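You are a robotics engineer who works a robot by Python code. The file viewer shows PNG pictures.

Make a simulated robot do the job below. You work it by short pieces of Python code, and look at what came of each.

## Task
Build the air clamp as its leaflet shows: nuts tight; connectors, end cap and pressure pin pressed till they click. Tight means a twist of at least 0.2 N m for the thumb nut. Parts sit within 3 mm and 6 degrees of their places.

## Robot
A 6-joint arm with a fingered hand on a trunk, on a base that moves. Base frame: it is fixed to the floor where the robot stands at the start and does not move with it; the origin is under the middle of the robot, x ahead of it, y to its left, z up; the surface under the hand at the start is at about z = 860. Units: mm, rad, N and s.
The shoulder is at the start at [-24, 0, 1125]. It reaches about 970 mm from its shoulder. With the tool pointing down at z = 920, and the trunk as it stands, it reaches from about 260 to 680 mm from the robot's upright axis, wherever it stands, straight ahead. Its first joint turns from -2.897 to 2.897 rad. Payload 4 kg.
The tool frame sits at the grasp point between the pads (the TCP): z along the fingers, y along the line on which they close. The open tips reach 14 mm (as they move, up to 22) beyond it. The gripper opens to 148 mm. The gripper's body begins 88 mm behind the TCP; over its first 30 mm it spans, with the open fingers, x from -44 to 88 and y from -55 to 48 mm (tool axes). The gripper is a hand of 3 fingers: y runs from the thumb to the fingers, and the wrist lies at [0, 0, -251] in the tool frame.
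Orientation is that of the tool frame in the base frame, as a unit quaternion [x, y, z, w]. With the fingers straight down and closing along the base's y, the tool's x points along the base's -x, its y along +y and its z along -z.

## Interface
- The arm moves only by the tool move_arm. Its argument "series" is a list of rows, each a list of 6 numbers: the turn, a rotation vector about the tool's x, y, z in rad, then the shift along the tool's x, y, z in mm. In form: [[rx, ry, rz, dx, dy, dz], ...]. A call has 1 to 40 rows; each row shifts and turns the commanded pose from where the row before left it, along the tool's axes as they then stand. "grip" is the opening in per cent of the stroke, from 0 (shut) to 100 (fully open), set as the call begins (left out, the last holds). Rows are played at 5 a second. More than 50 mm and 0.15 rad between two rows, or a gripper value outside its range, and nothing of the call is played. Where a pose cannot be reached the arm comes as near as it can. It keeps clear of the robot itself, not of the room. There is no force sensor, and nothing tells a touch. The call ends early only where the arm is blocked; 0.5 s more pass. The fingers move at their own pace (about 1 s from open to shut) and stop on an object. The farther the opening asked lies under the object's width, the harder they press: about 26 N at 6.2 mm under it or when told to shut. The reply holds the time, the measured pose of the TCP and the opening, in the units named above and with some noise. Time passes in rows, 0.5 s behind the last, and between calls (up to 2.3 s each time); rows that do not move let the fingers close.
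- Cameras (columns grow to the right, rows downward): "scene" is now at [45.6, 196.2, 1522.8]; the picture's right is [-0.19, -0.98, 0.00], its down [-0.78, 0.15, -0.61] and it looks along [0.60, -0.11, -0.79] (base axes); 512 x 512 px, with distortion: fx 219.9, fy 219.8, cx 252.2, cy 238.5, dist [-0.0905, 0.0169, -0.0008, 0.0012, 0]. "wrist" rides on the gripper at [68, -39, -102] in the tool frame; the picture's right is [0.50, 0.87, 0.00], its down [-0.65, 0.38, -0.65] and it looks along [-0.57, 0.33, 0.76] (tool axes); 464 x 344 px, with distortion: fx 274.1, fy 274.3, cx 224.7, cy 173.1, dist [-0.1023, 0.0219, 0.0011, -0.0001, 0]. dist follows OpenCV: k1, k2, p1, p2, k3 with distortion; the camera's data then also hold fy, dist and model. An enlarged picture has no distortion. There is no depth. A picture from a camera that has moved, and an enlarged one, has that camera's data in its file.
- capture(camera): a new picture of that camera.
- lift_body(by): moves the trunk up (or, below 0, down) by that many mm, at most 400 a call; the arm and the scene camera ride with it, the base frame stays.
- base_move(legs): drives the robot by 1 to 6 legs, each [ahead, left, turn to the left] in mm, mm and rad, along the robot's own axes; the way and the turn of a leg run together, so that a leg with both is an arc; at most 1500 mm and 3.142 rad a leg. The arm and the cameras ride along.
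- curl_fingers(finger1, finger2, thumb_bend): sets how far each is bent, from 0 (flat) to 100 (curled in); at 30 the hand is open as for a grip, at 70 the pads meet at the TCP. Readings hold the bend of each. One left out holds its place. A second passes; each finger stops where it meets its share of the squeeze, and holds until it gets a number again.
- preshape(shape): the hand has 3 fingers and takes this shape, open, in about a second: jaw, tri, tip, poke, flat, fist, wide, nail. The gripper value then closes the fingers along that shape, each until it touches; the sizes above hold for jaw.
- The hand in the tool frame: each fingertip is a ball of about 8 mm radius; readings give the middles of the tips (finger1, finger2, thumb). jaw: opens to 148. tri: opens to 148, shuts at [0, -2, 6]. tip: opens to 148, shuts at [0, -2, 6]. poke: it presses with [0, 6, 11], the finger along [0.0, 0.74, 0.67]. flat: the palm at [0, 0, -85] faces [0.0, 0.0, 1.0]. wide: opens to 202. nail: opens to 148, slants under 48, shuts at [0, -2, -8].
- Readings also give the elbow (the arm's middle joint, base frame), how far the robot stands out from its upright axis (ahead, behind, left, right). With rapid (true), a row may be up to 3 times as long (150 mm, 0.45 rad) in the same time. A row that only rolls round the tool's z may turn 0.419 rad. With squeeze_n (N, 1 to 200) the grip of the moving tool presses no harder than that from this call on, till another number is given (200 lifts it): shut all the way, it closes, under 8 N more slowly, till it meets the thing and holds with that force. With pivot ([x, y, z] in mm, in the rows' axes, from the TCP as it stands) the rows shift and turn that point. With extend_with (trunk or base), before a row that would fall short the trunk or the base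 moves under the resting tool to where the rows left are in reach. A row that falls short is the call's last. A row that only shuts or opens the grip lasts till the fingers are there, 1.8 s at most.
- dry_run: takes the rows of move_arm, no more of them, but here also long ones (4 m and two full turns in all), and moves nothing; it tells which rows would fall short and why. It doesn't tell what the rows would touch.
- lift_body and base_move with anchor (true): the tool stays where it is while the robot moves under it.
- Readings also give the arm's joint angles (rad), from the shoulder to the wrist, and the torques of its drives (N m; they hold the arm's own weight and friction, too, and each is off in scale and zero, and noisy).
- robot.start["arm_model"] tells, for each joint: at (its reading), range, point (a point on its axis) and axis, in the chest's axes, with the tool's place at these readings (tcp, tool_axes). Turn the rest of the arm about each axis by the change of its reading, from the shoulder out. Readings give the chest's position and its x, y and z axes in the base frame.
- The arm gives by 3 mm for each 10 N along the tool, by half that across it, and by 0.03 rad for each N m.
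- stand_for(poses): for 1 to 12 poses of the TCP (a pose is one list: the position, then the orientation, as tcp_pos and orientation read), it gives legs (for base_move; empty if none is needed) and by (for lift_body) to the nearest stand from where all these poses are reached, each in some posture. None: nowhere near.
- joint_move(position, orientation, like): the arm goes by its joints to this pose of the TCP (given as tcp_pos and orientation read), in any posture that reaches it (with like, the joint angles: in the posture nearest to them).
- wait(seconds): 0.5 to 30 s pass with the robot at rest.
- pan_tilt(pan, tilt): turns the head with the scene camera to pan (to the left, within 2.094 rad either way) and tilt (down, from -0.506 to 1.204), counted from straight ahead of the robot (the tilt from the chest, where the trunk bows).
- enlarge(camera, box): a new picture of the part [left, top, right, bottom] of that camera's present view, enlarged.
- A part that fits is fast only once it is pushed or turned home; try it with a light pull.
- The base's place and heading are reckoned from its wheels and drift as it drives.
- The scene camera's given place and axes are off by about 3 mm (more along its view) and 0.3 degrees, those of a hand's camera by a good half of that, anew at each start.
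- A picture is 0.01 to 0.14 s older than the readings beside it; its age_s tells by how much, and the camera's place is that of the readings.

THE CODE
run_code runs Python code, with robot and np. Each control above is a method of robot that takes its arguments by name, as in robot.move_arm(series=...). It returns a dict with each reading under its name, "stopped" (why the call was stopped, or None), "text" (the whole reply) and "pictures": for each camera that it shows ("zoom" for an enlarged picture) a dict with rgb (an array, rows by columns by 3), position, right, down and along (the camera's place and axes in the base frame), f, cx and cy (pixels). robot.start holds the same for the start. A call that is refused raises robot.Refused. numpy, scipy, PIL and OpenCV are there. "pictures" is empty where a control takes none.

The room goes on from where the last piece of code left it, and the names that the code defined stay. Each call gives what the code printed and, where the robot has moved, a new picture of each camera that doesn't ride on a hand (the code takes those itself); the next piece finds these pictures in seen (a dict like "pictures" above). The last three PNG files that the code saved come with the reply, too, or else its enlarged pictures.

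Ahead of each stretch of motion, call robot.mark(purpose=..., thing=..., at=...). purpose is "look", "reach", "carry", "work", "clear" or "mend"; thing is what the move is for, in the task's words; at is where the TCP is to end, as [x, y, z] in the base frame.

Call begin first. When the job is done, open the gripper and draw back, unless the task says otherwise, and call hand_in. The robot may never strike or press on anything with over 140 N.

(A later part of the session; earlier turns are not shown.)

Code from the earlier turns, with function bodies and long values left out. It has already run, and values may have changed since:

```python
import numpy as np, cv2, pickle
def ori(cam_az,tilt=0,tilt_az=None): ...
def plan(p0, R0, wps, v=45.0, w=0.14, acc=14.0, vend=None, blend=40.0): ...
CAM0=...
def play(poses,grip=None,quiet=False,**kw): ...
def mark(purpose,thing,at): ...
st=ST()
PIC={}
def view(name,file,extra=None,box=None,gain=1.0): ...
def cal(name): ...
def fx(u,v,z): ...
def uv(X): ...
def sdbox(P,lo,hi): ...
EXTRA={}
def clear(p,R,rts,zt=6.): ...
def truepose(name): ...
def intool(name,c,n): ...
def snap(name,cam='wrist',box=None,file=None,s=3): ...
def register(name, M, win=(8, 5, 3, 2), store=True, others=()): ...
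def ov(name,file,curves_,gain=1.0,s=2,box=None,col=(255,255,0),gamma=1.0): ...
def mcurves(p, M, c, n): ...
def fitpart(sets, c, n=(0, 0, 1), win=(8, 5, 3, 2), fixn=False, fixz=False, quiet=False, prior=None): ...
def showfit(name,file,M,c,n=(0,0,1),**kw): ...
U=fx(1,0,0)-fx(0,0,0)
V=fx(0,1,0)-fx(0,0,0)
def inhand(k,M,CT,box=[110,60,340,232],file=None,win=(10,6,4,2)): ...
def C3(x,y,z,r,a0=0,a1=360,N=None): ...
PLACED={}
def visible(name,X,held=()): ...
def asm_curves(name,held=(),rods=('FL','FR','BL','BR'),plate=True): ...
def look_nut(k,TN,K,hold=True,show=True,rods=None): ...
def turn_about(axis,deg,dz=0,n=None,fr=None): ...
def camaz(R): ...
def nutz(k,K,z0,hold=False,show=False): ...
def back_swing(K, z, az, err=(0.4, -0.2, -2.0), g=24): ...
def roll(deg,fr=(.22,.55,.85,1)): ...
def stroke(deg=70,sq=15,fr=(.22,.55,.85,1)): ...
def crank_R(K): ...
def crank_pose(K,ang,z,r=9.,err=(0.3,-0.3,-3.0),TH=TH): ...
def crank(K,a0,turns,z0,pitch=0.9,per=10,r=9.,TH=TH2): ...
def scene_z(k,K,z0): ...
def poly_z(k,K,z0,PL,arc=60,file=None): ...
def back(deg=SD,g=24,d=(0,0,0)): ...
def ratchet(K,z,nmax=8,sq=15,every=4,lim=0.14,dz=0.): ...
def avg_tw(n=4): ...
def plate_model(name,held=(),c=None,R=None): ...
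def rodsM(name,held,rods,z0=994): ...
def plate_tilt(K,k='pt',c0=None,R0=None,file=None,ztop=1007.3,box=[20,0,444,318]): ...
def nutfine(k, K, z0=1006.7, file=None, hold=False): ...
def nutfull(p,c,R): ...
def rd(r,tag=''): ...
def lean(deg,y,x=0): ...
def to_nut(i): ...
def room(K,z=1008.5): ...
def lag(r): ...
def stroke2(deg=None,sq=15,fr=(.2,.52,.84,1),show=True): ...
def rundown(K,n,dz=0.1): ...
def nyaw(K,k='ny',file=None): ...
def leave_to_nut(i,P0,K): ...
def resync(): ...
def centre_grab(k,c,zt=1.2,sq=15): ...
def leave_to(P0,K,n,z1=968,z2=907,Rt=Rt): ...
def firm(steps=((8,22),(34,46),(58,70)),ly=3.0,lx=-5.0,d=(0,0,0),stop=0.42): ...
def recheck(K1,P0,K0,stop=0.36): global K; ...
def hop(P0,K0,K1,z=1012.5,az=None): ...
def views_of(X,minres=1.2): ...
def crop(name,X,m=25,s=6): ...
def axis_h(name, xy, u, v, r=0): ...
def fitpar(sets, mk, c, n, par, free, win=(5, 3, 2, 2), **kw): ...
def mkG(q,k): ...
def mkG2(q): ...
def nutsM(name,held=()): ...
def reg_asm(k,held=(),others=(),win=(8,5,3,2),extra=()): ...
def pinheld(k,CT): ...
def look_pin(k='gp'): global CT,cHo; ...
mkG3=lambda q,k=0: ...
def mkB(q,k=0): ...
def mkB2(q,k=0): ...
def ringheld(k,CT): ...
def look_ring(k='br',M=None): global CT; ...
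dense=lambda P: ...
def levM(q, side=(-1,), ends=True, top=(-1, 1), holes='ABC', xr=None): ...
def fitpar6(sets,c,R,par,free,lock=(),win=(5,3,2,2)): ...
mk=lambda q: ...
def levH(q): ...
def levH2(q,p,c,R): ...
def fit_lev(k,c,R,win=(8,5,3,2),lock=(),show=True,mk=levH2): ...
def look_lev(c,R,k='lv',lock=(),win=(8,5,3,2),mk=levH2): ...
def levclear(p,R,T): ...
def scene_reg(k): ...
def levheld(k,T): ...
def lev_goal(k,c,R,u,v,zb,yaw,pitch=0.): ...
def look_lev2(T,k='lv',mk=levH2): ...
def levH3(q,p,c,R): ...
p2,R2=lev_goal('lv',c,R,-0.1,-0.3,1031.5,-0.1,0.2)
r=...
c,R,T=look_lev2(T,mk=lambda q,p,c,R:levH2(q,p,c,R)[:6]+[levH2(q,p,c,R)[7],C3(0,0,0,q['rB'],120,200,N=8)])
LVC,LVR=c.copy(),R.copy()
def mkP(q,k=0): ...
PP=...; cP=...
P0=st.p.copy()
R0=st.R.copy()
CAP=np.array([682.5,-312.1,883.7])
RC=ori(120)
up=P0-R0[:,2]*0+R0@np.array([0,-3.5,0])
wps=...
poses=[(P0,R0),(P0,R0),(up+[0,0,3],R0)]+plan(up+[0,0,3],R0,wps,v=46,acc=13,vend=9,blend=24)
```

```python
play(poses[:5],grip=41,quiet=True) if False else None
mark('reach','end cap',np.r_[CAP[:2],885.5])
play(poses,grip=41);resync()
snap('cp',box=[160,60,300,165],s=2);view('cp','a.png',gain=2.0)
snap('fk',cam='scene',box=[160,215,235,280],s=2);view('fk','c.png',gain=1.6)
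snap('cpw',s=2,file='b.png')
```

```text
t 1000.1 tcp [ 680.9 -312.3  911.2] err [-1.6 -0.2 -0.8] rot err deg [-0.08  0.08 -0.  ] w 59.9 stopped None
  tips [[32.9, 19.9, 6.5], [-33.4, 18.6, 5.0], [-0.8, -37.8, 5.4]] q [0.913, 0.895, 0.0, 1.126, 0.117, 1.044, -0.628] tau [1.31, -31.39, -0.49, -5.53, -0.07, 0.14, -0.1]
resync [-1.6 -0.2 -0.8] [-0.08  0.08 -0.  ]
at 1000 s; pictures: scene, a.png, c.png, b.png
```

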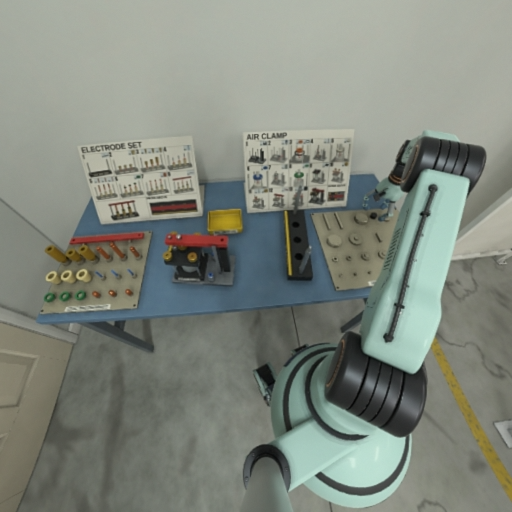

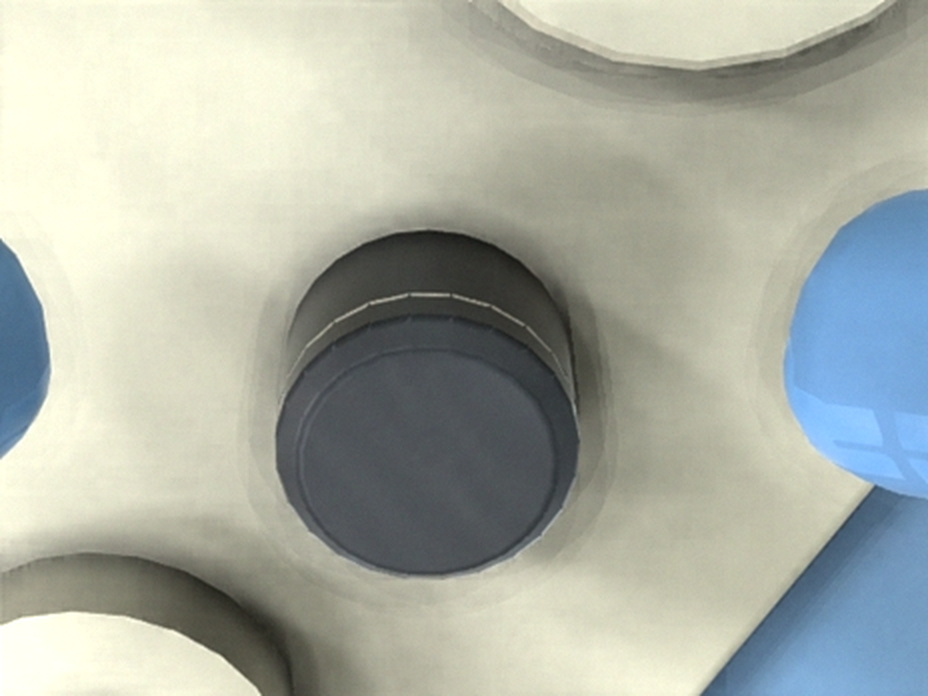

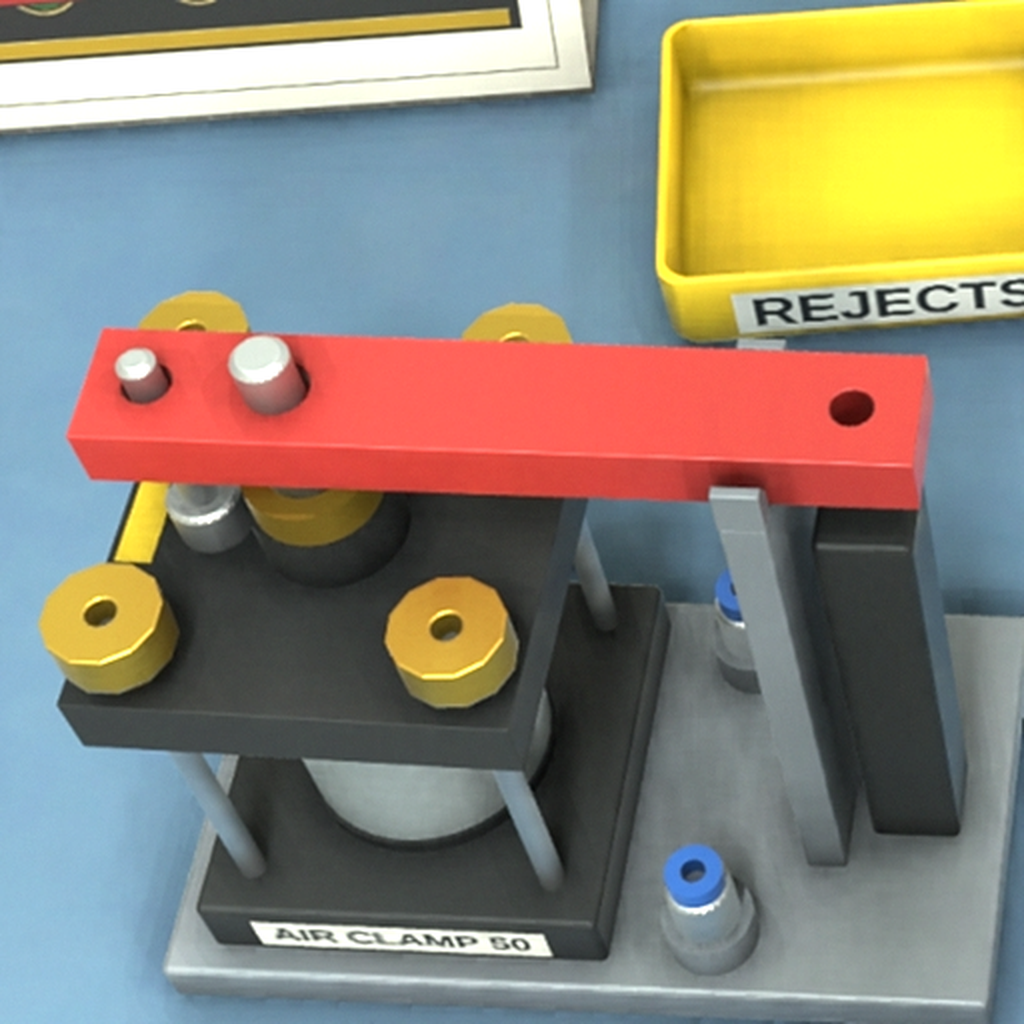

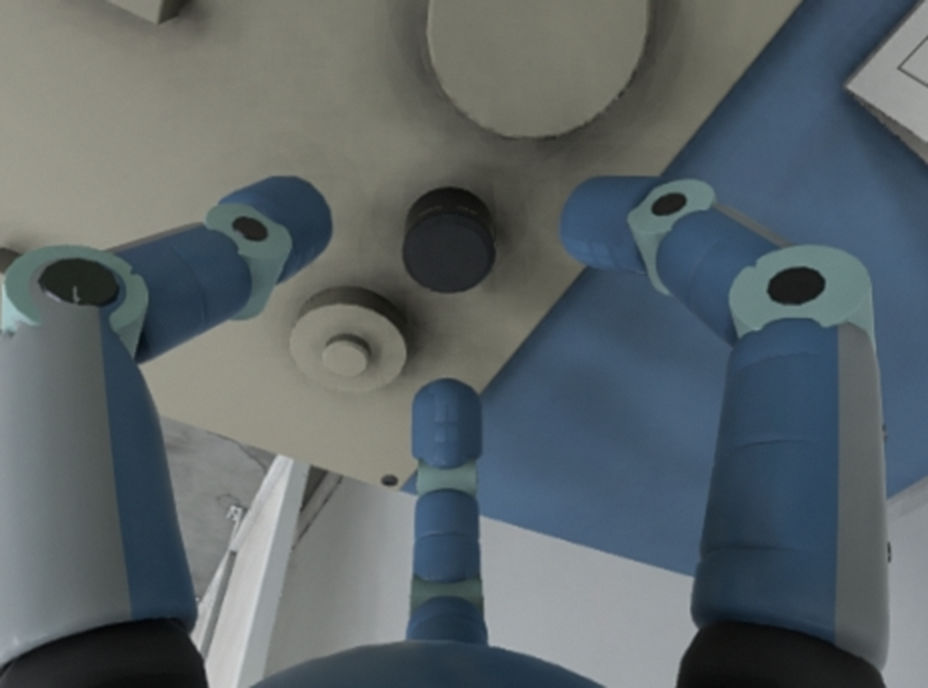

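```python
def mkC(q,k=0): return [('c',0,q['r'],[(-70,70)]),('s',q['r'],2,q['h1']-1),('c',q['h1'],q['r'],[(-60,60),(95,130),(230,265)]),('c',q['h'],q['rt'],[(-80,80),(150,210)]),('c',q['hm'],q['r'],[(-50,50)])]
CP=dict(r=13,h1=16,h=18,rt=11,hm=12)
showfit('cp','b.png',mkC(CP),[682.5,-312.1,866.8],gain=2)
cC,nC,CP=fitpar(['cp'],mkC,[682.5,-312.1,866.8],[0,0,1],CP,dict(r=.6,h1=2.5,h=2.5,rt=.8,hm=1.5),win=(12,8,5,3),fixn=True,fixz=True)
showfit('cp','a.png',mkC(CP),cC,gain=2);print(intool('cp',cC,nC))
```

```text
[ 682.76 -312.17  866.8 ] [0. 0.] {'r': 12.99, 'h1': 15.38, 'h': 18.29, 'rt': 10.9, 'hm': 12.57}
(array([-0.29,  1.15, 44.02]), array([-0., -0., -1.]))
at 1000 s; pictures: b.png, a.png
```

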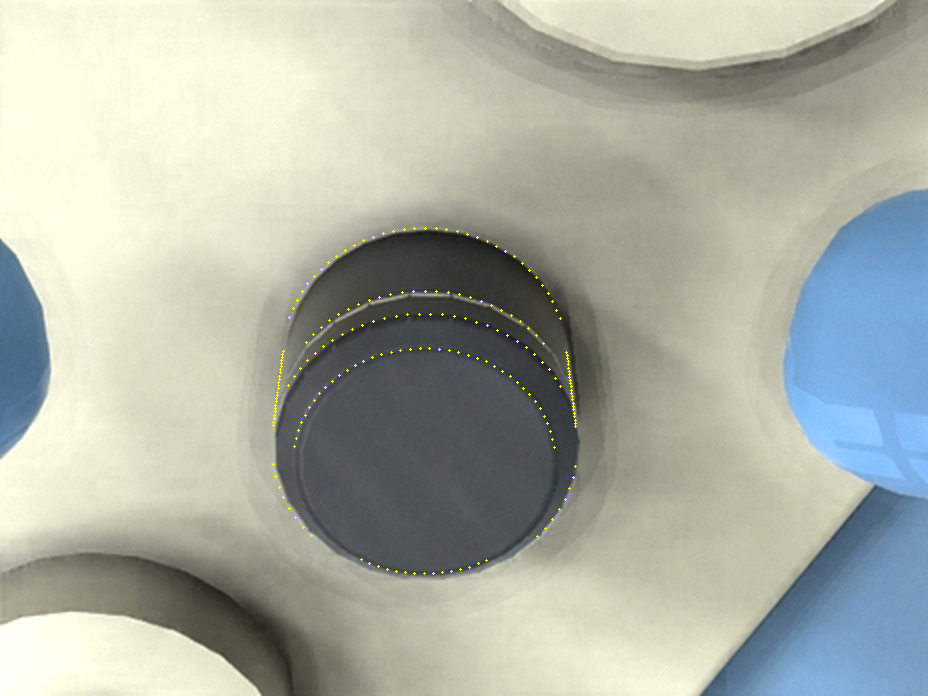

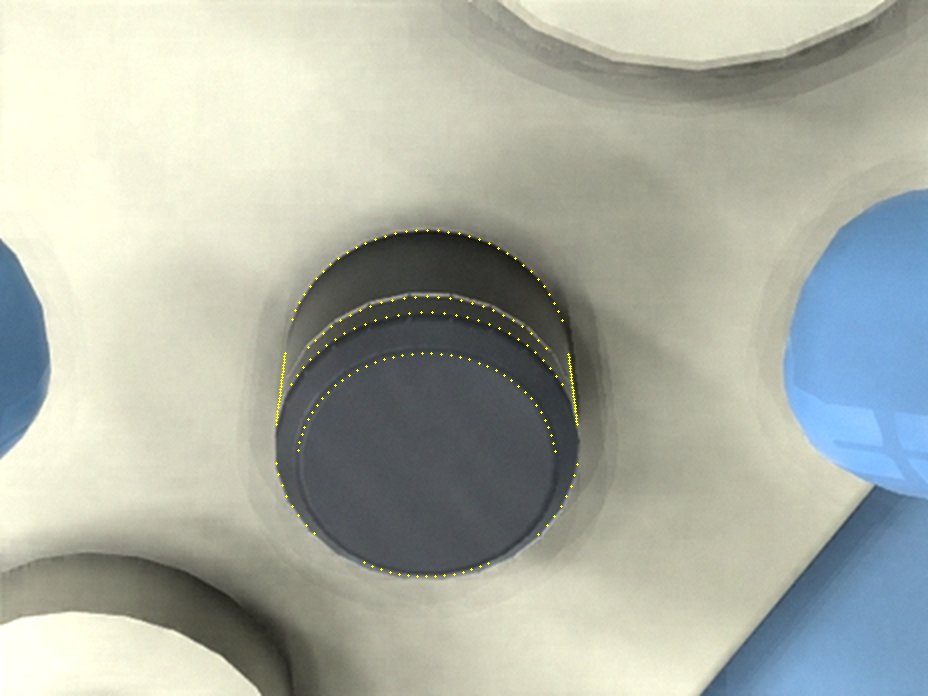

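```python
CP.update(h1=15.6,h=18,rt=11,hm=12.2)
T,_=intool('cp',cC,nC);pt,Rr=truepose('cp');d=Rr@(T-[0,0.5,19.5]);P0=st.p.copy()
play(plan(P0,st.R,[(P0+d,RC)],v=10,acc=5,vend=3),grip=27)
snap('cp',box=[160,80,300,185],s=2)
c,n=fitpart([('cp',mkC(CP))],cC,win=(12,8,5,3,2),fixn=True);T,_=intool('cp',c,n)
c2,n=fitpart([('cp',mkC(CP))],np.r_[c[:2],866.8],win=(8,5,3,2),fixn=True,fixz=True);T2,_=intool('cp',c2,n);print(T,T2);showfit('cp','a.png',mkC(CP),c,gain=2)
```

```text
t 1001.4 tcp [ 682.3 -311.4  884.7] err [ 0.8   1.23 -1.98] rot err deg [-0.16 -0.   -0.  ] w 38.8 stopped None
  tips [[24.0, 13.9, 6.6], [-23.5, 14.1, 6.4], [0.3, -28.2, 6.0]] q [0.908, 0.932, 0.0, 1.129, 0.12, 1.002, -0.63] tau [1.64, -32.66, -0.57, -5.28, -0.06, 0.13, -0.15]
part c [ 682.75 -311.44  867.49] tilt deg [0. 0.] res 0.38 169
part c [ 682.93 -311.74  866.8 ] tilt deg [0. 0.] res 0.47 172
[ 0.2   0.36 17.74] [-0.1   0.54 18.44]
at 1001 s; pictures: scene, a.png
```

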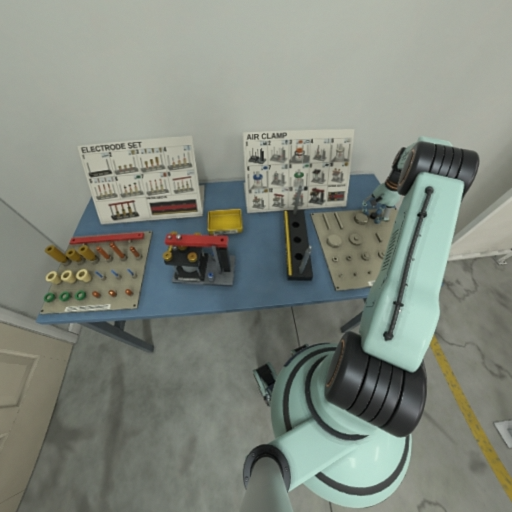

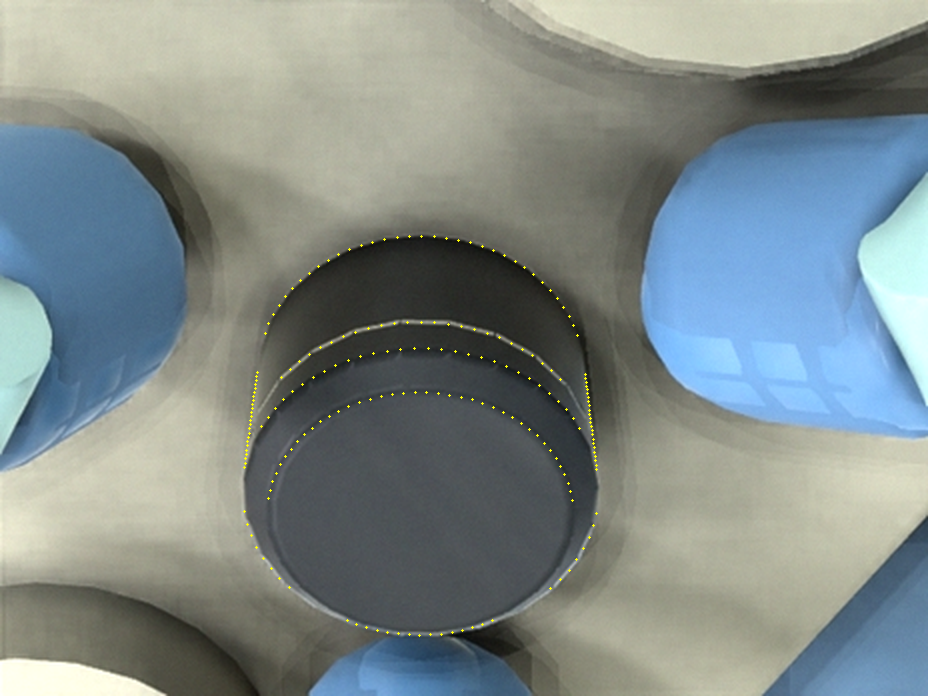

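```python
import inspect
mark('reach','end cap',st.p)
r=play([(st.p,RC)]*4,grip=0,squeeze_n=10)
print(r['text'])
CT=(np.array([0.1,0.45,18.1]),np.array([0,0,-1.]))
ct_,nt_=inhand('c_g1',mkC(CP),CT,box=[150,60,310,180],file='a.png')
```

```text
t 1003.2 tcp [ 682.1 -311.4  884.7] err [ 0.6   1.23 -1.98] rot err deg [-0.16 -0.   -0.  ] w 21.0 stopped None
  tips [[16.5, 9.5, 6.4], [-16.9, 9.4, 5.0], [0.2, -16.0, 4.9]] q [0.908, 0.932, 0.0, 1.131, 0.12, 1.002, -0.63] tau [1.74, -32.79, -0.29, -5.4, -0.08, 0.21, -0.11]
time: 1003.2
tcp_pos: [682.1, -311.4, 884.7]
orientation: [0.707, 0.707, -0.001, 0.001]
width: 21.0
shape: jaw
bend: [64.0, 64.0, 65.0]
fingertips: [[16.5, 9.5, 6.4], [-16.9, 9.4, 5.0], [0.2, -16.0, 4.9]]
joint angles: [0.908, 0.932, 0.0, 1.131, 0.12, 1.002, -0.63]
joint torques: [1.74, -32.79, -0.29, -5.4, -0.08, 0.21, -0.11]
elbow: [425.7, -129.4, 1290.3]
joints allow a turn about the tool's z of: [3.491, -2.269]
trunk travel left (down, up): [-275.0, 42.0]
robot x, y, heading: [154.6, 41.7, 0.341]
stands out: [434.0, 278.0, 354.0, 572.0]
chest position: [106.0, 23.5, 1129.4]
chest axes: [[0.934, 0.3318, -0.1322], [-0.3348, 0.9423, 0.0], [0.1246, 0.0443, 0.9912]]
head pan, tilt: [-0.419, 0.948]
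part c [ 684.62 -311.57  869.85] tilt deg [-8.04  5.59] res 0.43 107
  in tool [-0.02  2.52 15.25] tilt deg [ 5.48 -8.12]
at 1003 s; pictures: scene, a.png
```

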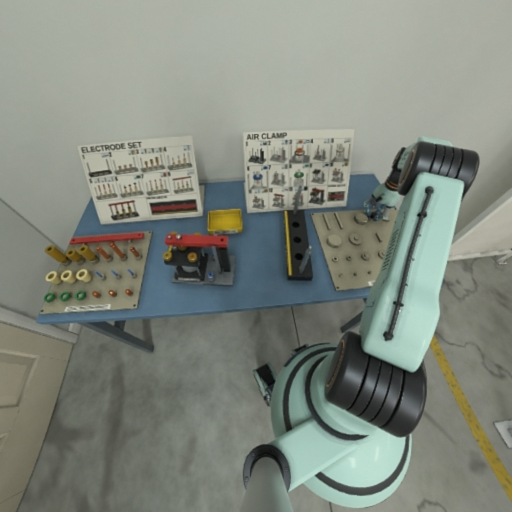

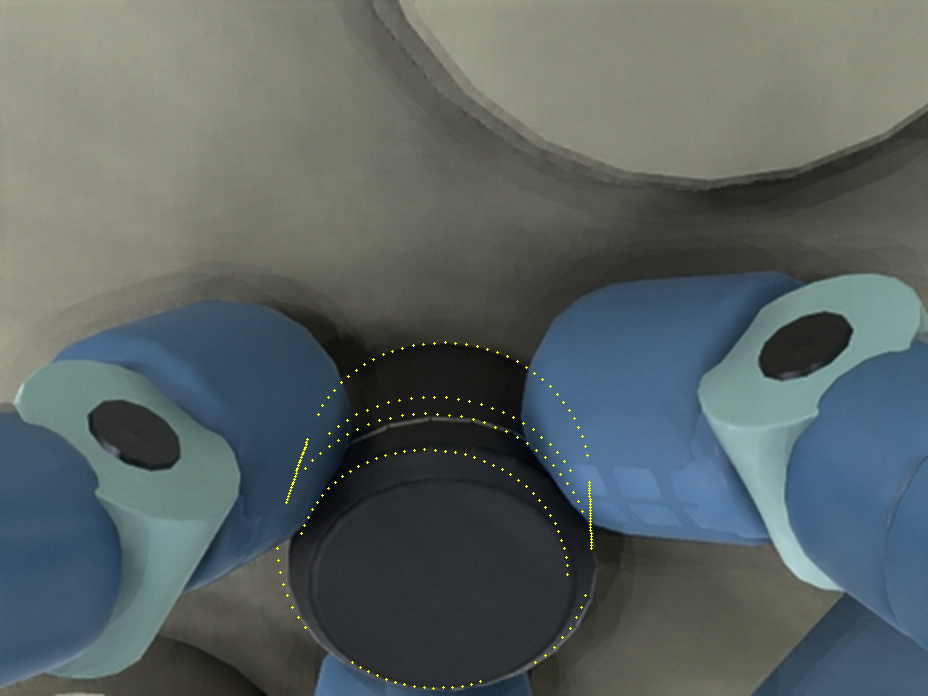

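```python
MC=[('c',0,CP['r'],[(-28,28)]),('c',CP['h1'],CP['r'],[(-25,25),(80,125),(235,280)]),('c',CP['h'],CP['rt'],[(-100,100),(150,210)]),('c',CP['hm'],CP['r'],[(-25,25)])]
ct_,nt_=inhand('c_g1',MC,CT,box=[150,70,310,190],file='a.png',win=(12,6,4,2))
view('c_g1','b.png',gain=2.0)
```

```text
Traceback (most recent call last):
  File "code152", line 4, in inhand
    snap(k,box=box,s=2);pt,Rr=truepose(k);c,n=fitpart([(k,M)],pt+Rr@CT[0],Rr@CT[1],win=win);ct_,nt_=intool(k,c,n)
    ~~~~^^^^^^^^^^^^^^^
  File "code46", line 10, in snap
    p=_snap(name,cam,box,file,s);fuse(p);return p
                                 ~~~~^^^
  File "code46", line 4, in fuse
    r_=st.log[p['stop']-1][3];pp,R_=tcp_of(p);pr,Rr=pose_of(r_)
                                    ~~~~~~^^^
  File "code21", line 5, in tcp_of
    M=np.array([p['right'],p['down'],p['along']]).T;U,_,Vt=np.linalg.svd(M);R=U@Vt@MC.T
                                                                                   ^^^^
AttributeError: 'list' object has no attribute 'T'
at 1003 s; pictures: 1215_zoom.png
```

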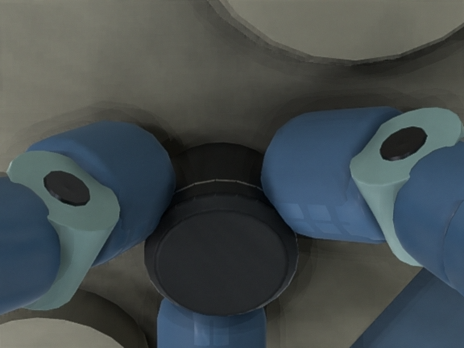

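```python
MCAP=MC
import linecache
def _restore():
    M_=np.array([CAM0['right'],CAM0['down'],CAM0['along']]).T
    a,_,b=np.linalg.svd(M_);return a@b
MC=_restore()
print(U,V)
ct_,nt_=inhand('c_g1',MCAP,CT,box=[150,70,310,190],file='a.png',win=(12,6,4,2))
view('c_g1','b.png',gain=2.0)
```

```text
[-0.12 -0.99  0.  ] [ 0.99 -0.12  0.  ]
part c [ 684.76 -311.15  870.56] tilt deg [-8.93  5.67] res 0.43 88
  in tool [ 0.39  2.65 14.54] tilt deg [ 5.56 -9.01]
at 1003 s; pictures: a.png, b.png
```

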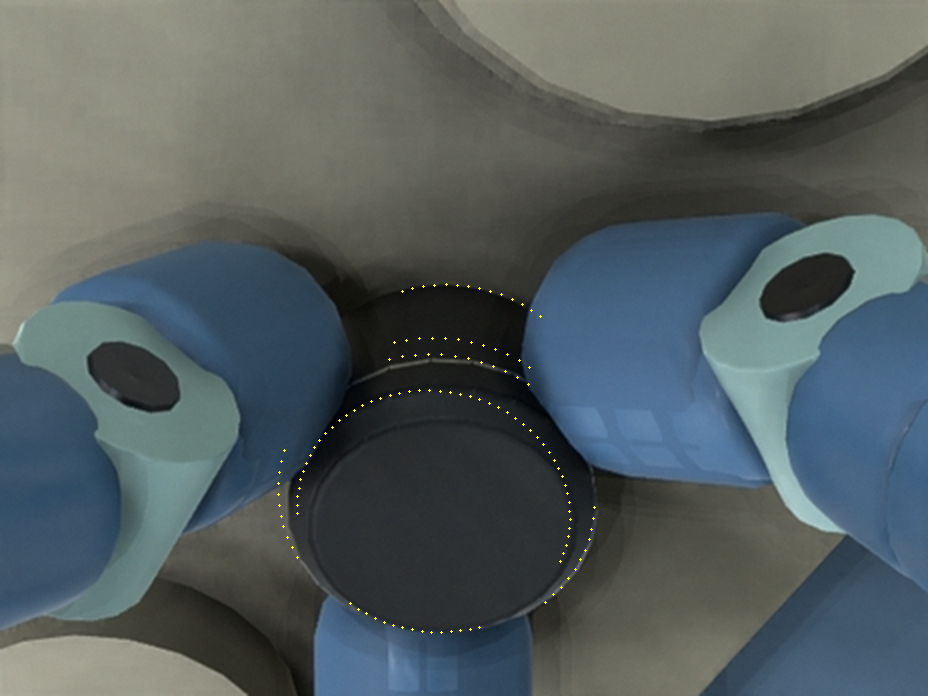

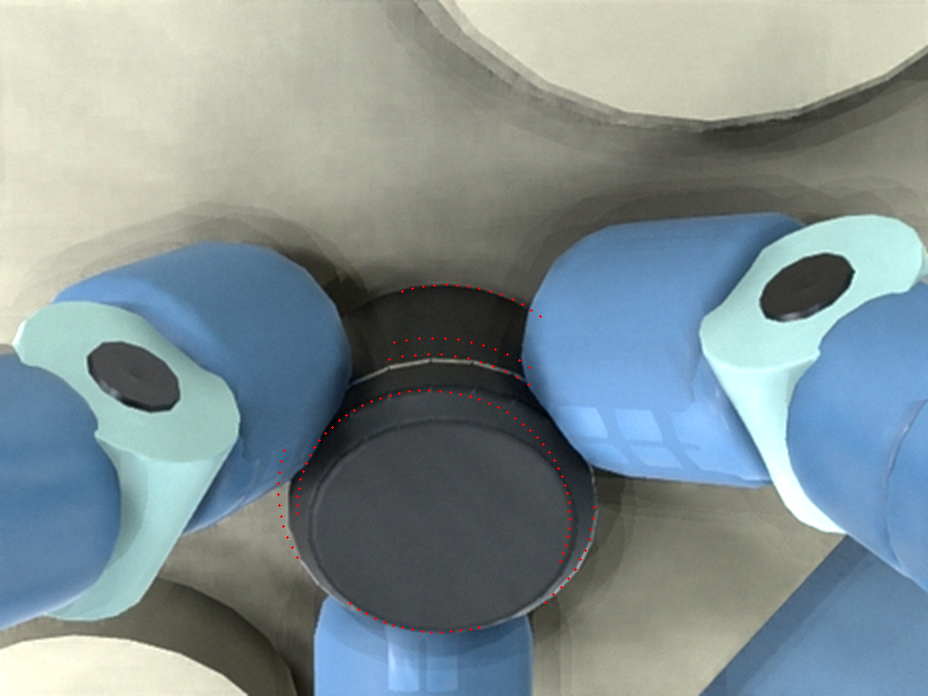

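```python
pt,Rr=truepose('c_g1');print(pt)
FULLC=[('c',0,CP['r'],[(-80,80)]),('c',CP['h1'],CP['r'],[(-180,180)]),('c',CP['h'],CP['rt'],[(-180,180)]),('c',CP['hm'],CP['r'],[(-80,80)])]
showfit('c_g1','a.png',FULLC,pt+Rr@CT[0],(0,0,1),gain=2.0)
print(list(PIC.keys())[-6:])
c,n=fitpart([('c_g1',MCAP)],pt+Rr@CT[0],(0,0,1),win=(4,3,2,2));print(intool('c_g1',c,n))
showfit('c_g1','b.png',FULLC,c,n,gain=2.0)
```

```text
[ 682.13 -311.52  885.1 ]
['lv', 'lv2', 'lvf', 'cp', 'cpw', 'c_g1']
part c [ 680.33 -311.24  869.81] tilt deg [3.84 4.86] res 0.30 47
(array([ 0.31, -1.77, 15.29]), array([ 0.08,  0.07, -0.99]))
at 1003 s; pictures: a.png, b.png
```

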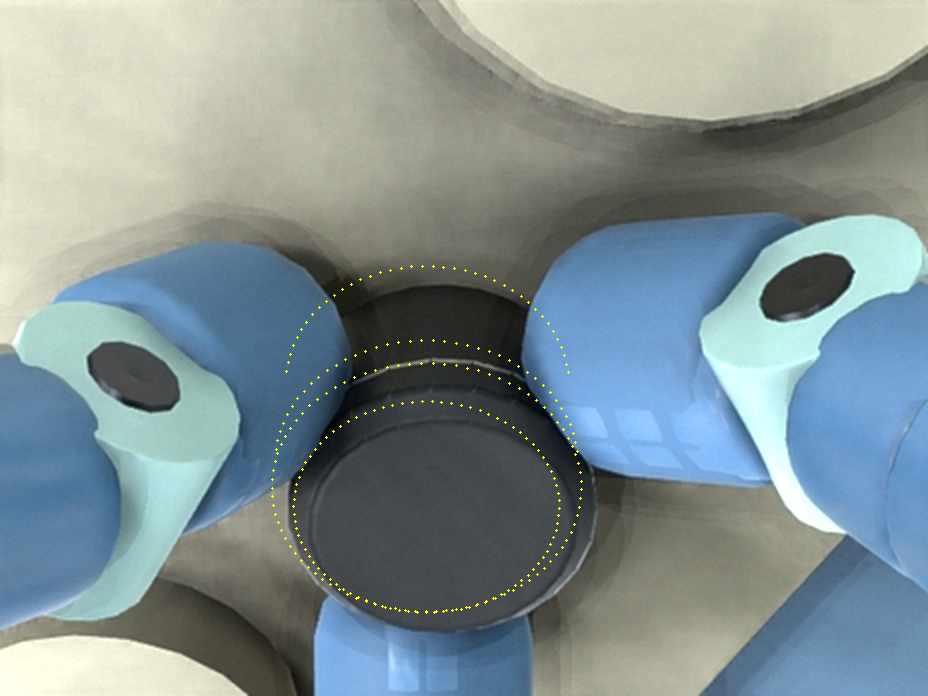

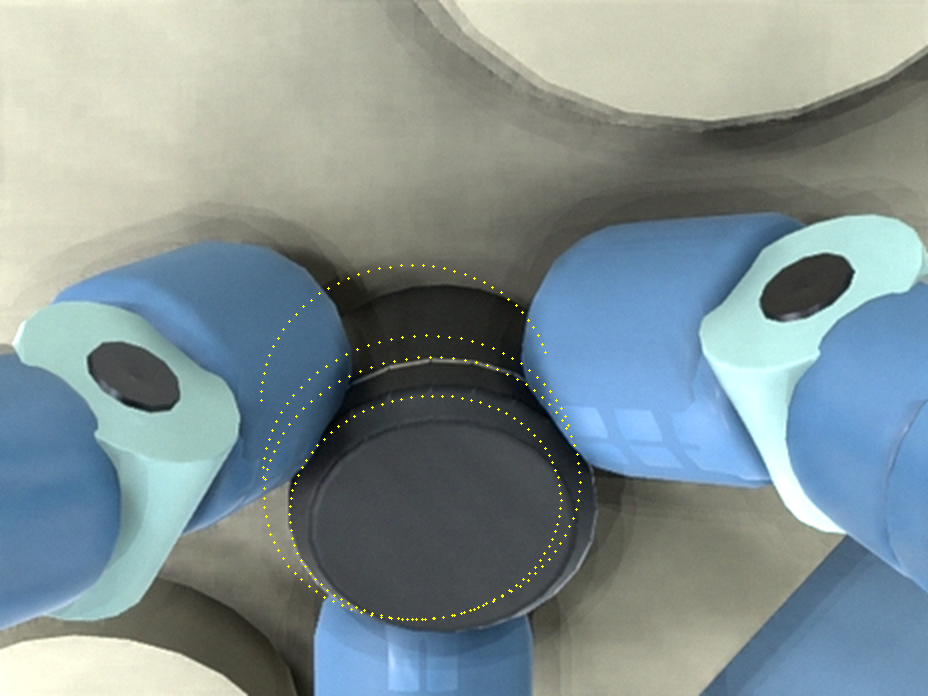

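```python
q=cal('c_g1');c0=pt+Rr@CT[0]
rt_=np.array(q['right']);dn_=np.array(q['down']);dn_h=dn_.copy();dn_h[2]=0;dn_h/=np.linalg.norm(dn_h)
c0=c0+1.2*rt_+2.4*dn_h
c,n=fitpart([('c_g1',MCAP)],c0,(0,0,1),win=(4,3,2,2));ct_,nt_=intool('c_g1',c,n);print(ct_,np.degrees(nt_[:2]))
showfit('c_g1','b.png',FULLC,c,n,gain=2.0)
```

```text
part c [ 684.2  -311.48  868.63] tilt deg [-0.05 -0.29] res 0.25 98
[ 0.07  2.09 16.46] [-0.41 -0.14]
at 1003 s; pictures: b.png
```

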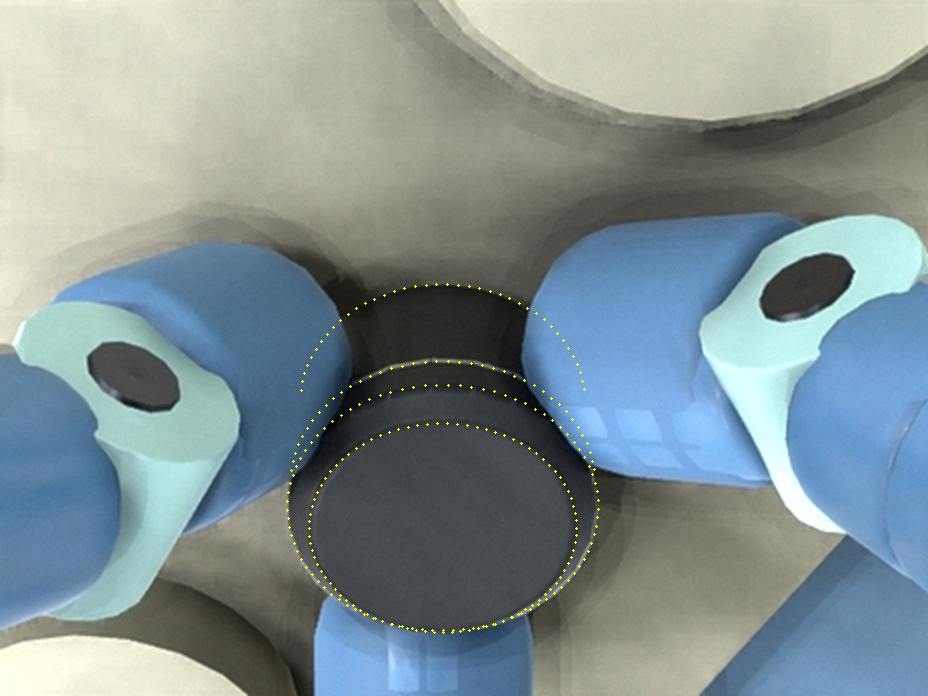

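```python
CT=(ct_.copy(),nt_.copy())
resync()
RC2=ori(203.1)
tgt=fx(0.4,-0.2,1068.5)-RC2@np.array([0,2.1,16.5])
print(tgt)
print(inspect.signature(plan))
p0=st.p.copy()
wps=[(p0+[0,0,35],st.R),(np.array([650,-190,1040.]),ori(140)),(np.array([575,100,1115.]),ori(172)),(tgt+[6,-25,22],ori(200)),(tgt,RC2)]
poses=plan(st.p,st.R,wps)
print(len(poses));
for p,R_ in poses:print(np.round(p),end=' ')
```

```text
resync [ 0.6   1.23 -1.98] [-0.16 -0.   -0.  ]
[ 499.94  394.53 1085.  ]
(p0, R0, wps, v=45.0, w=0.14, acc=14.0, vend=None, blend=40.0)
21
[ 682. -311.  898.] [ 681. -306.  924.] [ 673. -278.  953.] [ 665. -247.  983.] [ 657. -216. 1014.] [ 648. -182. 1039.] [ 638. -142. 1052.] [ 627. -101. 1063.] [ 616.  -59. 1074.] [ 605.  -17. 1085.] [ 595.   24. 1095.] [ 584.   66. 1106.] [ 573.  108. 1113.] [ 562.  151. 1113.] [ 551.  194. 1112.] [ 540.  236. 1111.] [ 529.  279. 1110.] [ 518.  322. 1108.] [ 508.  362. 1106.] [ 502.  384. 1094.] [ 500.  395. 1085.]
at 1003 s; pictures: none, as the robot has not moved
```

```python
mark('carry','end cap',tgt)
r=play(poses)
resync()
ct_,nt_=inhand('c_a1',MCAP,CT,box=[150,70,310,190],file='a.png',win=(4,3,2,2))
snap('c_a1w',box=[90,0,370,210],file='b.png',s=2)
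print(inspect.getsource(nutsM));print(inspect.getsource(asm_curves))
```

```text
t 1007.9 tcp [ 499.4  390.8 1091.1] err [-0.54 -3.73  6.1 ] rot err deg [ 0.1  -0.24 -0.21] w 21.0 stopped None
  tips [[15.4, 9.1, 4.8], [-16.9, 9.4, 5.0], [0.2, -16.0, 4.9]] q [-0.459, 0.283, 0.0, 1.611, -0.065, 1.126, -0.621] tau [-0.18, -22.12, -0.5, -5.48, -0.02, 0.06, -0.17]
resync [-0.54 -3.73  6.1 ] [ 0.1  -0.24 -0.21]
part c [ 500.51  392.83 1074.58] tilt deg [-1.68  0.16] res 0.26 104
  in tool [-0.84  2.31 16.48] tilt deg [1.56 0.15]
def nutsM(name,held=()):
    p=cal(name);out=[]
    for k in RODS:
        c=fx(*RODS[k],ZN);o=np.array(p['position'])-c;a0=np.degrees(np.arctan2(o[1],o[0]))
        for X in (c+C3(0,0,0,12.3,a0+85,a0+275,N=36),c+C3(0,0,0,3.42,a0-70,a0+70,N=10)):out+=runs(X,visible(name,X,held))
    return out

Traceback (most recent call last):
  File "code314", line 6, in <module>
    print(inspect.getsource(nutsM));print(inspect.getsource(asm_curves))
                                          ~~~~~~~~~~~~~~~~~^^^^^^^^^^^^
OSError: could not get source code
at 1008 s; pictures: scene, a.png, b.png
```

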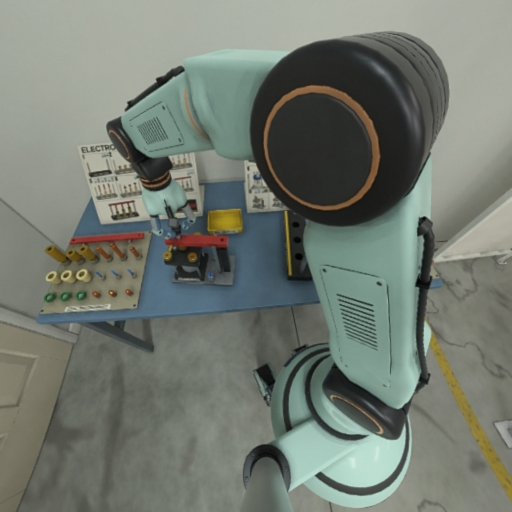

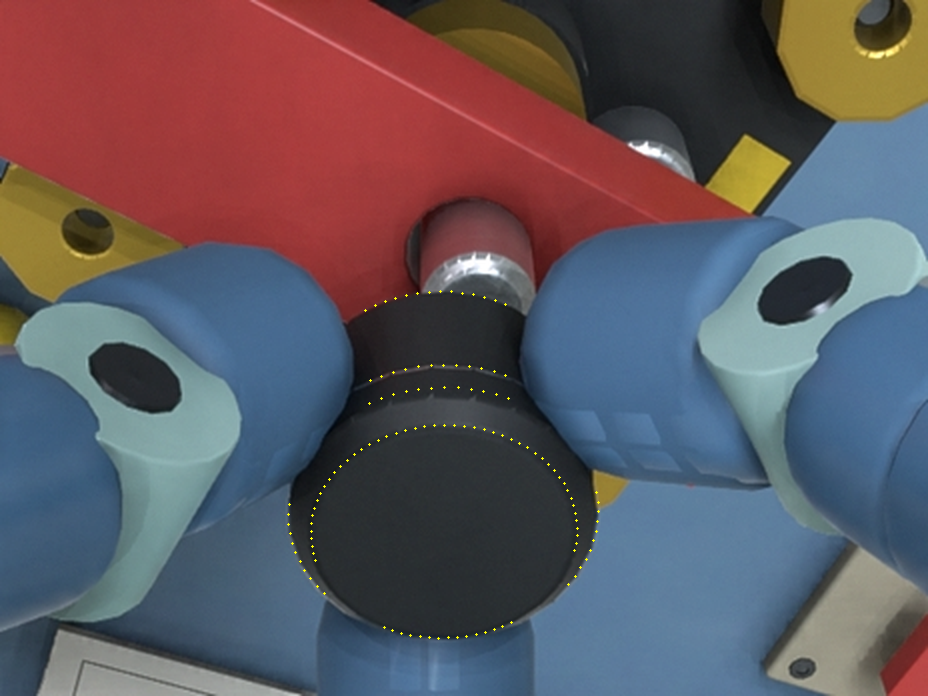

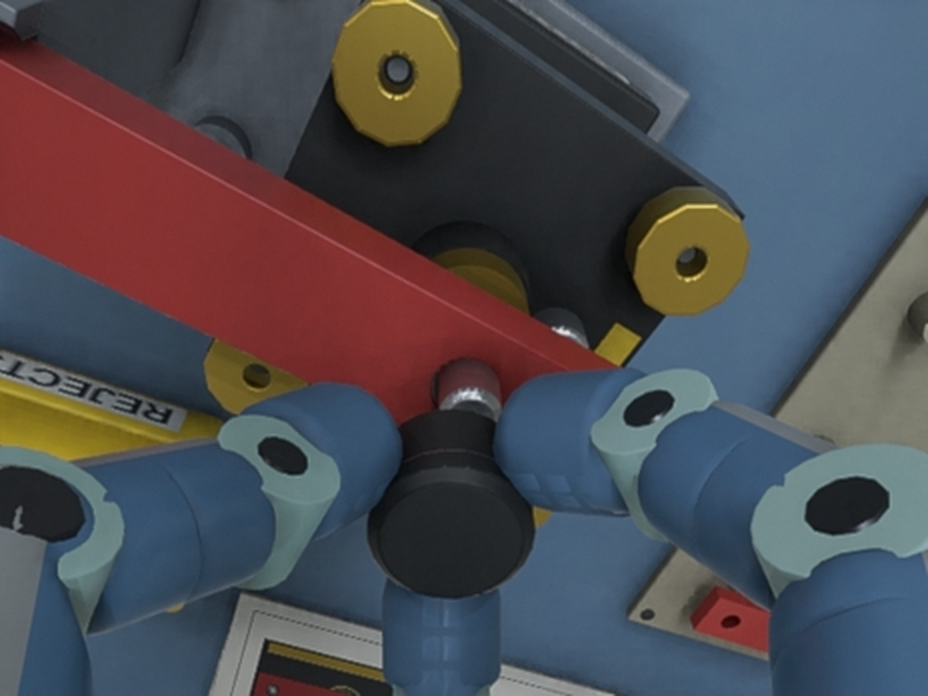

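```python
def src(f):
    co=f.__code__;L=linecache.cache[co.co_filename][2];i=co.co_firstlineno-1;out=[L[i]];i+=1
    while i<len(L) and (L[i].startswith(' ') or not L[i].strip()):out.append(L[i]);i+=1
    print('\n'.join(l.rstrip('\n') for l in out))
for f in [asm_curves,visible,register,fitpart,mcurves,play,plan,ov]:src(f)
print(PLACED,EXTRA)
```

```text
Traceback (most recent call last):
  File "code315", line 5, in <module>
    for f in [asm_curves,visible,register,fitpart,mcurves,play,plan,ov]:src(f)
                                                                        ~~~^^^
  File "code315", line 2, in src
    co=f.__code__;L=linecache.cache[co.co_filename][2];i=co.co_firstlineno-1;out=[L[i]];i+=1
                    ~~~~~~~~~~~~~~~^^^^^^^^^^^^^^^^
KeyError: '<string>'
at 1008 s; pictures: none, as the robot has not moved
```

```python
def src(name):
    best=None
    for k in sorted([k for k in linecache.cache if k.startswith('code')],key=lambda s:int(s[4:])):
        L=linecache.cache[k][2]
        for i,l in enumerate(L):
            if l.startswith('def '+name+'('):
                out=[l];j=i+1
                while j<len(L) and (L[j].startswith(' ') or not L[j].strip()):out.append(L[j]);j+=1
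                best=(k,out)
    print(best[0] if best else name+' none');
    if best:print('\n'.join(l.rstrip('\n') for l in best[1]))
for f in ['asm_curves','visible','register','fitpart','mcurves','play','plan','ov']:src(f)
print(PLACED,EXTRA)
```

```text
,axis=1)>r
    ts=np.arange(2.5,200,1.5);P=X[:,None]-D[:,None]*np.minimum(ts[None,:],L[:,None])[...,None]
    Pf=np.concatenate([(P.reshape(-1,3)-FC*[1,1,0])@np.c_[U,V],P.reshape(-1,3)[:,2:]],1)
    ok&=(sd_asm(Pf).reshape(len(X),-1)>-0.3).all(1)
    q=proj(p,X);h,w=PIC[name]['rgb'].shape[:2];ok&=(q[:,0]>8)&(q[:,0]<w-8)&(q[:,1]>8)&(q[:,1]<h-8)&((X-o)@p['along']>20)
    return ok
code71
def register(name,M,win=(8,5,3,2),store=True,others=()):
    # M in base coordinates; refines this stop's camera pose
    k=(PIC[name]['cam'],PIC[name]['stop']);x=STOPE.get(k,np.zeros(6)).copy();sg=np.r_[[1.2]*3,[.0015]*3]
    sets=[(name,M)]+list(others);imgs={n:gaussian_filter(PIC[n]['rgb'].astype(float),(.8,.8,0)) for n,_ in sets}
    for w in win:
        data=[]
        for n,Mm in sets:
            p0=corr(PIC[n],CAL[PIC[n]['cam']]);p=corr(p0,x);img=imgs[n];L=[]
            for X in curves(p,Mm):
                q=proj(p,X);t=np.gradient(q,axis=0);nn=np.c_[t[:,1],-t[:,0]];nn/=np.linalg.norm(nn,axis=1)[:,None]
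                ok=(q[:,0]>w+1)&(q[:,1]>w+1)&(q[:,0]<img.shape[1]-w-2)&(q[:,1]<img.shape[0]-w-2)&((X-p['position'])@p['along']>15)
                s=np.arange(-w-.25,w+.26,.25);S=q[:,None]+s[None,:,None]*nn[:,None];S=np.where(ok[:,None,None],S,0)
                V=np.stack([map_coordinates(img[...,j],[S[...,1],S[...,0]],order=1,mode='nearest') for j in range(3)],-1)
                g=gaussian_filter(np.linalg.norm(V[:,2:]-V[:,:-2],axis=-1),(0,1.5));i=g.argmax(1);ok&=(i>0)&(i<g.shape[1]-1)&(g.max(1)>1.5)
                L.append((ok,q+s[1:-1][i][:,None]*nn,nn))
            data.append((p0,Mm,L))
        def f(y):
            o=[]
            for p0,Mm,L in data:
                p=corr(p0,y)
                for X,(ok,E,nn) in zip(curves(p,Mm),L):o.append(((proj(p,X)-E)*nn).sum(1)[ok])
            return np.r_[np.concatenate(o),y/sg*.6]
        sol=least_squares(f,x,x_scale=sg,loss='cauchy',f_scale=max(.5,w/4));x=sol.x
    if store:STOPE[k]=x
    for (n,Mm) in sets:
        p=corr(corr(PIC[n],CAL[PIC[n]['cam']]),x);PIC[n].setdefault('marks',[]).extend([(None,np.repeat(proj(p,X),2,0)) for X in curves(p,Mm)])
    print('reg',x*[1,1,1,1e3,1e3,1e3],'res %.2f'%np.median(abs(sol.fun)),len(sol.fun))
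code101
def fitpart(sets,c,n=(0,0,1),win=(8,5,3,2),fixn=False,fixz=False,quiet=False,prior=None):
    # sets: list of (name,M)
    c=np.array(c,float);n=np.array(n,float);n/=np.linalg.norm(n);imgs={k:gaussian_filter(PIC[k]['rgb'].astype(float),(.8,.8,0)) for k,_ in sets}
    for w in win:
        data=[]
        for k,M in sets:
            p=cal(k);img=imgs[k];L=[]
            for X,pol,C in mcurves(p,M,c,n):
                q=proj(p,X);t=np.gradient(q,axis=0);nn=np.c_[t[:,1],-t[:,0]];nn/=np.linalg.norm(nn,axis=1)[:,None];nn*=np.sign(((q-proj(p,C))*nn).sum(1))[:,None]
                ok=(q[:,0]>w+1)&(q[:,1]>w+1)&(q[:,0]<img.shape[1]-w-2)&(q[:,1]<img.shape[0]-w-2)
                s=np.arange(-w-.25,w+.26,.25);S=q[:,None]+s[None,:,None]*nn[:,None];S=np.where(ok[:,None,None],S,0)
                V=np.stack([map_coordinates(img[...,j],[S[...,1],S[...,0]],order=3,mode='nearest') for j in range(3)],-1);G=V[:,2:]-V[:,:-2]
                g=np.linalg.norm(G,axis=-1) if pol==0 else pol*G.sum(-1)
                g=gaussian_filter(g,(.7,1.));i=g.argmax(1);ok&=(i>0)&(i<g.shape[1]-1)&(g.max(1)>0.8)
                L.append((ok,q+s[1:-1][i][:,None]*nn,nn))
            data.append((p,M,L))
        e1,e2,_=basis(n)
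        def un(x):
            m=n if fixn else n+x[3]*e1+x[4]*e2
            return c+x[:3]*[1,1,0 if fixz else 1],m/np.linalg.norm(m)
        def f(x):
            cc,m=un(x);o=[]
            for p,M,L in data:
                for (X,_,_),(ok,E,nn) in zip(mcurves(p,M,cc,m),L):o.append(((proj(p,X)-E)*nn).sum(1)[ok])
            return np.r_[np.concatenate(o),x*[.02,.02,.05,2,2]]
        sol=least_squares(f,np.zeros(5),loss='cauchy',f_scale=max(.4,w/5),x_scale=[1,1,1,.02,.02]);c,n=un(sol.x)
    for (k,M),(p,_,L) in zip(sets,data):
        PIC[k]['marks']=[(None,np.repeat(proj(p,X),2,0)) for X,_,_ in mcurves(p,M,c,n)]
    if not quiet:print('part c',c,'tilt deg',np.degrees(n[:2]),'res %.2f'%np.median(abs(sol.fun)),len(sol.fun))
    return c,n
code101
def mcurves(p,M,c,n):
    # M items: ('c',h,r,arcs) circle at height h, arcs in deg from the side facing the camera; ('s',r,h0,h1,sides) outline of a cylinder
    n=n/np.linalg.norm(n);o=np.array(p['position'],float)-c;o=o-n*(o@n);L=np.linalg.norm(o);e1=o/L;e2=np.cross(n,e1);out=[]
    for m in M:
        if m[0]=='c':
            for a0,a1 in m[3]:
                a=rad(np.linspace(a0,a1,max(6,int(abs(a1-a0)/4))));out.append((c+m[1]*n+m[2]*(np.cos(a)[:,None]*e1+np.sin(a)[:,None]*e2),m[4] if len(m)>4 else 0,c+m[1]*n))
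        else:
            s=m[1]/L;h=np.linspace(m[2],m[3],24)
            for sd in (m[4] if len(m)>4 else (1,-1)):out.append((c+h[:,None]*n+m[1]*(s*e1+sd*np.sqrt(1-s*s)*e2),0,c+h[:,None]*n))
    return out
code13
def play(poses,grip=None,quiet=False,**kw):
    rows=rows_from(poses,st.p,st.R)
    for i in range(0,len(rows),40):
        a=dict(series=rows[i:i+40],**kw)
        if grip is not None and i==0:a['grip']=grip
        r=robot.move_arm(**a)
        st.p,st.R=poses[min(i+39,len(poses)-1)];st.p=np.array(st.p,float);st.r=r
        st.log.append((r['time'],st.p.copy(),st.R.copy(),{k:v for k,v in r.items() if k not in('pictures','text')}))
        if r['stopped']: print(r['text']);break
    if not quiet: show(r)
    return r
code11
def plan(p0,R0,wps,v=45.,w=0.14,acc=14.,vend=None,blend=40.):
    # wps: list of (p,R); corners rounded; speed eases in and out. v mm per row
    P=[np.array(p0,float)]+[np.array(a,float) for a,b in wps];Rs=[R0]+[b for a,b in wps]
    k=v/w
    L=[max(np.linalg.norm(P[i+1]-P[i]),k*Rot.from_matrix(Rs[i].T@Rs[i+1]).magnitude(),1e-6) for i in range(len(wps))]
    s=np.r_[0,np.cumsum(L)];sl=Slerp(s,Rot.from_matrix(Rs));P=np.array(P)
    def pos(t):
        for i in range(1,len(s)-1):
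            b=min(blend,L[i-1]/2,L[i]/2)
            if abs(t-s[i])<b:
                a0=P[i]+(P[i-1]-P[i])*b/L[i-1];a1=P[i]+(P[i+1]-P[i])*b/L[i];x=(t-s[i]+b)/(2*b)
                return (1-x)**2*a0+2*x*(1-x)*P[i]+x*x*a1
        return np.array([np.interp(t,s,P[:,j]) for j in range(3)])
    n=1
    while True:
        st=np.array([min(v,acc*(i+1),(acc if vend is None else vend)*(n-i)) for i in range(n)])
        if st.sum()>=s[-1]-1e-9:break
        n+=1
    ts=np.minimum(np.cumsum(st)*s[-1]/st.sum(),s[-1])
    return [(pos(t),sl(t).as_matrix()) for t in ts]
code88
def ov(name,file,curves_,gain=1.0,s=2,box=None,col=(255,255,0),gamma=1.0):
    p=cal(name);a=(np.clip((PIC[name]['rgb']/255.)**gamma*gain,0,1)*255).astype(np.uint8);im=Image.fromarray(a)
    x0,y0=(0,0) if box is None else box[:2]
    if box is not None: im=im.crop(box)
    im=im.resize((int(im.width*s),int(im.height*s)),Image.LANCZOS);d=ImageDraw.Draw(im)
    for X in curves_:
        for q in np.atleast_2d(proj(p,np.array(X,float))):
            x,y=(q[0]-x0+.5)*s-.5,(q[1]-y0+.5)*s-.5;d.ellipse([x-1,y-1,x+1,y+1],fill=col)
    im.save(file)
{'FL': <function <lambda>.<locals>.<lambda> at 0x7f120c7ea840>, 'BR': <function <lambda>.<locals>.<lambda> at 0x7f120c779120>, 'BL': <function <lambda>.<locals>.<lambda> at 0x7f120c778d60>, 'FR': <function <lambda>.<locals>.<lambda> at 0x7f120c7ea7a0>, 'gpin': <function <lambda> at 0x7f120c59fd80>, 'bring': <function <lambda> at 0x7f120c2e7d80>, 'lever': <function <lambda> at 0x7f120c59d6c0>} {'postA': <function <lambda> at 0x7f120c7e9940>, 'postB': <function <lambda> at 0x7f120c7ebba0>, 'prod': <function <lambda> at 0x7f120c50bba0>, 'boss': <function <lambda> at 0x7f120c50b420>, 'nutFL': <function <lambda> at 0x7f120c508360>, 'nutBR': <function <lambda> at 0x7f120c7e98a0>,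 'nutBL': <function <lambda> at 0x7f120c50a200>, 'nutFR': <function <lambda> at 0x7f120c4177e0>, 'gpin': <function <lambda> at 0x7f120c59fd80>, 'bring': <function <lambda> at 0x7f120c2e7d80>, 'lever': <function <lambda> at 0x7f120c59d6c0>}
at 1008 s; pictures: none, as the robot has not moved
```

```python
pt,Rr=truepose('c_a1w');cc=pt+Rr@np.array([0,2.1,8])
held=[(cc,20)]
reg_asm('c_a1w',held,others=('c_a1',))
view('c_a1w','b.png',gain=1.3)
pt,Rr=truepose('c_a1');print('true tcp',pt,'cmd',st.p)
cC,nC=fitpart([('c_a1',MCAP)],pt+Rr@np.array([-0.5,2.2,16.5]),(0,0,1),win=(4,3,2,2));print('cap',uv(cC),intool('c_a1',cC,nC))
RT2=[('s',6,-11,-3),('c',-12.5,6,[(-60,60)])]
cR,nR=fitpart([('c_a1',[('s',6,-11,-3.5)])],fx(0.4,-0.2,1052.8),(0,0,1),win=(6,4,3,2),fixn=True,fixz=True);print('rod',uv(cR))
ov('c_a1','a.png',[fx(0.4,-0.2,0)+C3(0,0,z,r_,0,360,N=40) for z,r_ in [(1052.8,4.8),(1051.6,6),(1040.3,6)]]+[LVC+C3(0,0,0,6.5,0,360,N=40)],gain=1.3,s=3,box=(150,60,330,200))
```

```text
reg [ 0.03 -1.07  1.01  0.12  0.1  -0.04] res 0.27 124
true tcp [ 499.18  390.58 1089.57] cmd [ 499.4  390.8 1091.1]
part c [ 500.33  392.81 1073.1 ] tilt deg [-1.66  0.18] res 0.25 104
cap [   4.15    0.39 1073.1 ] (array([-0.83,  2.3 , 16.48]), array([ 0.03,  0.  , -1.  ]))
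part c [ 500.2  397.3 1052.8] tilt deg [0. 0.] res 0.08 50
rod [  -0.29   -0.28 1052.8 ]
at 1008 s; pictures: b.png, a.png
```

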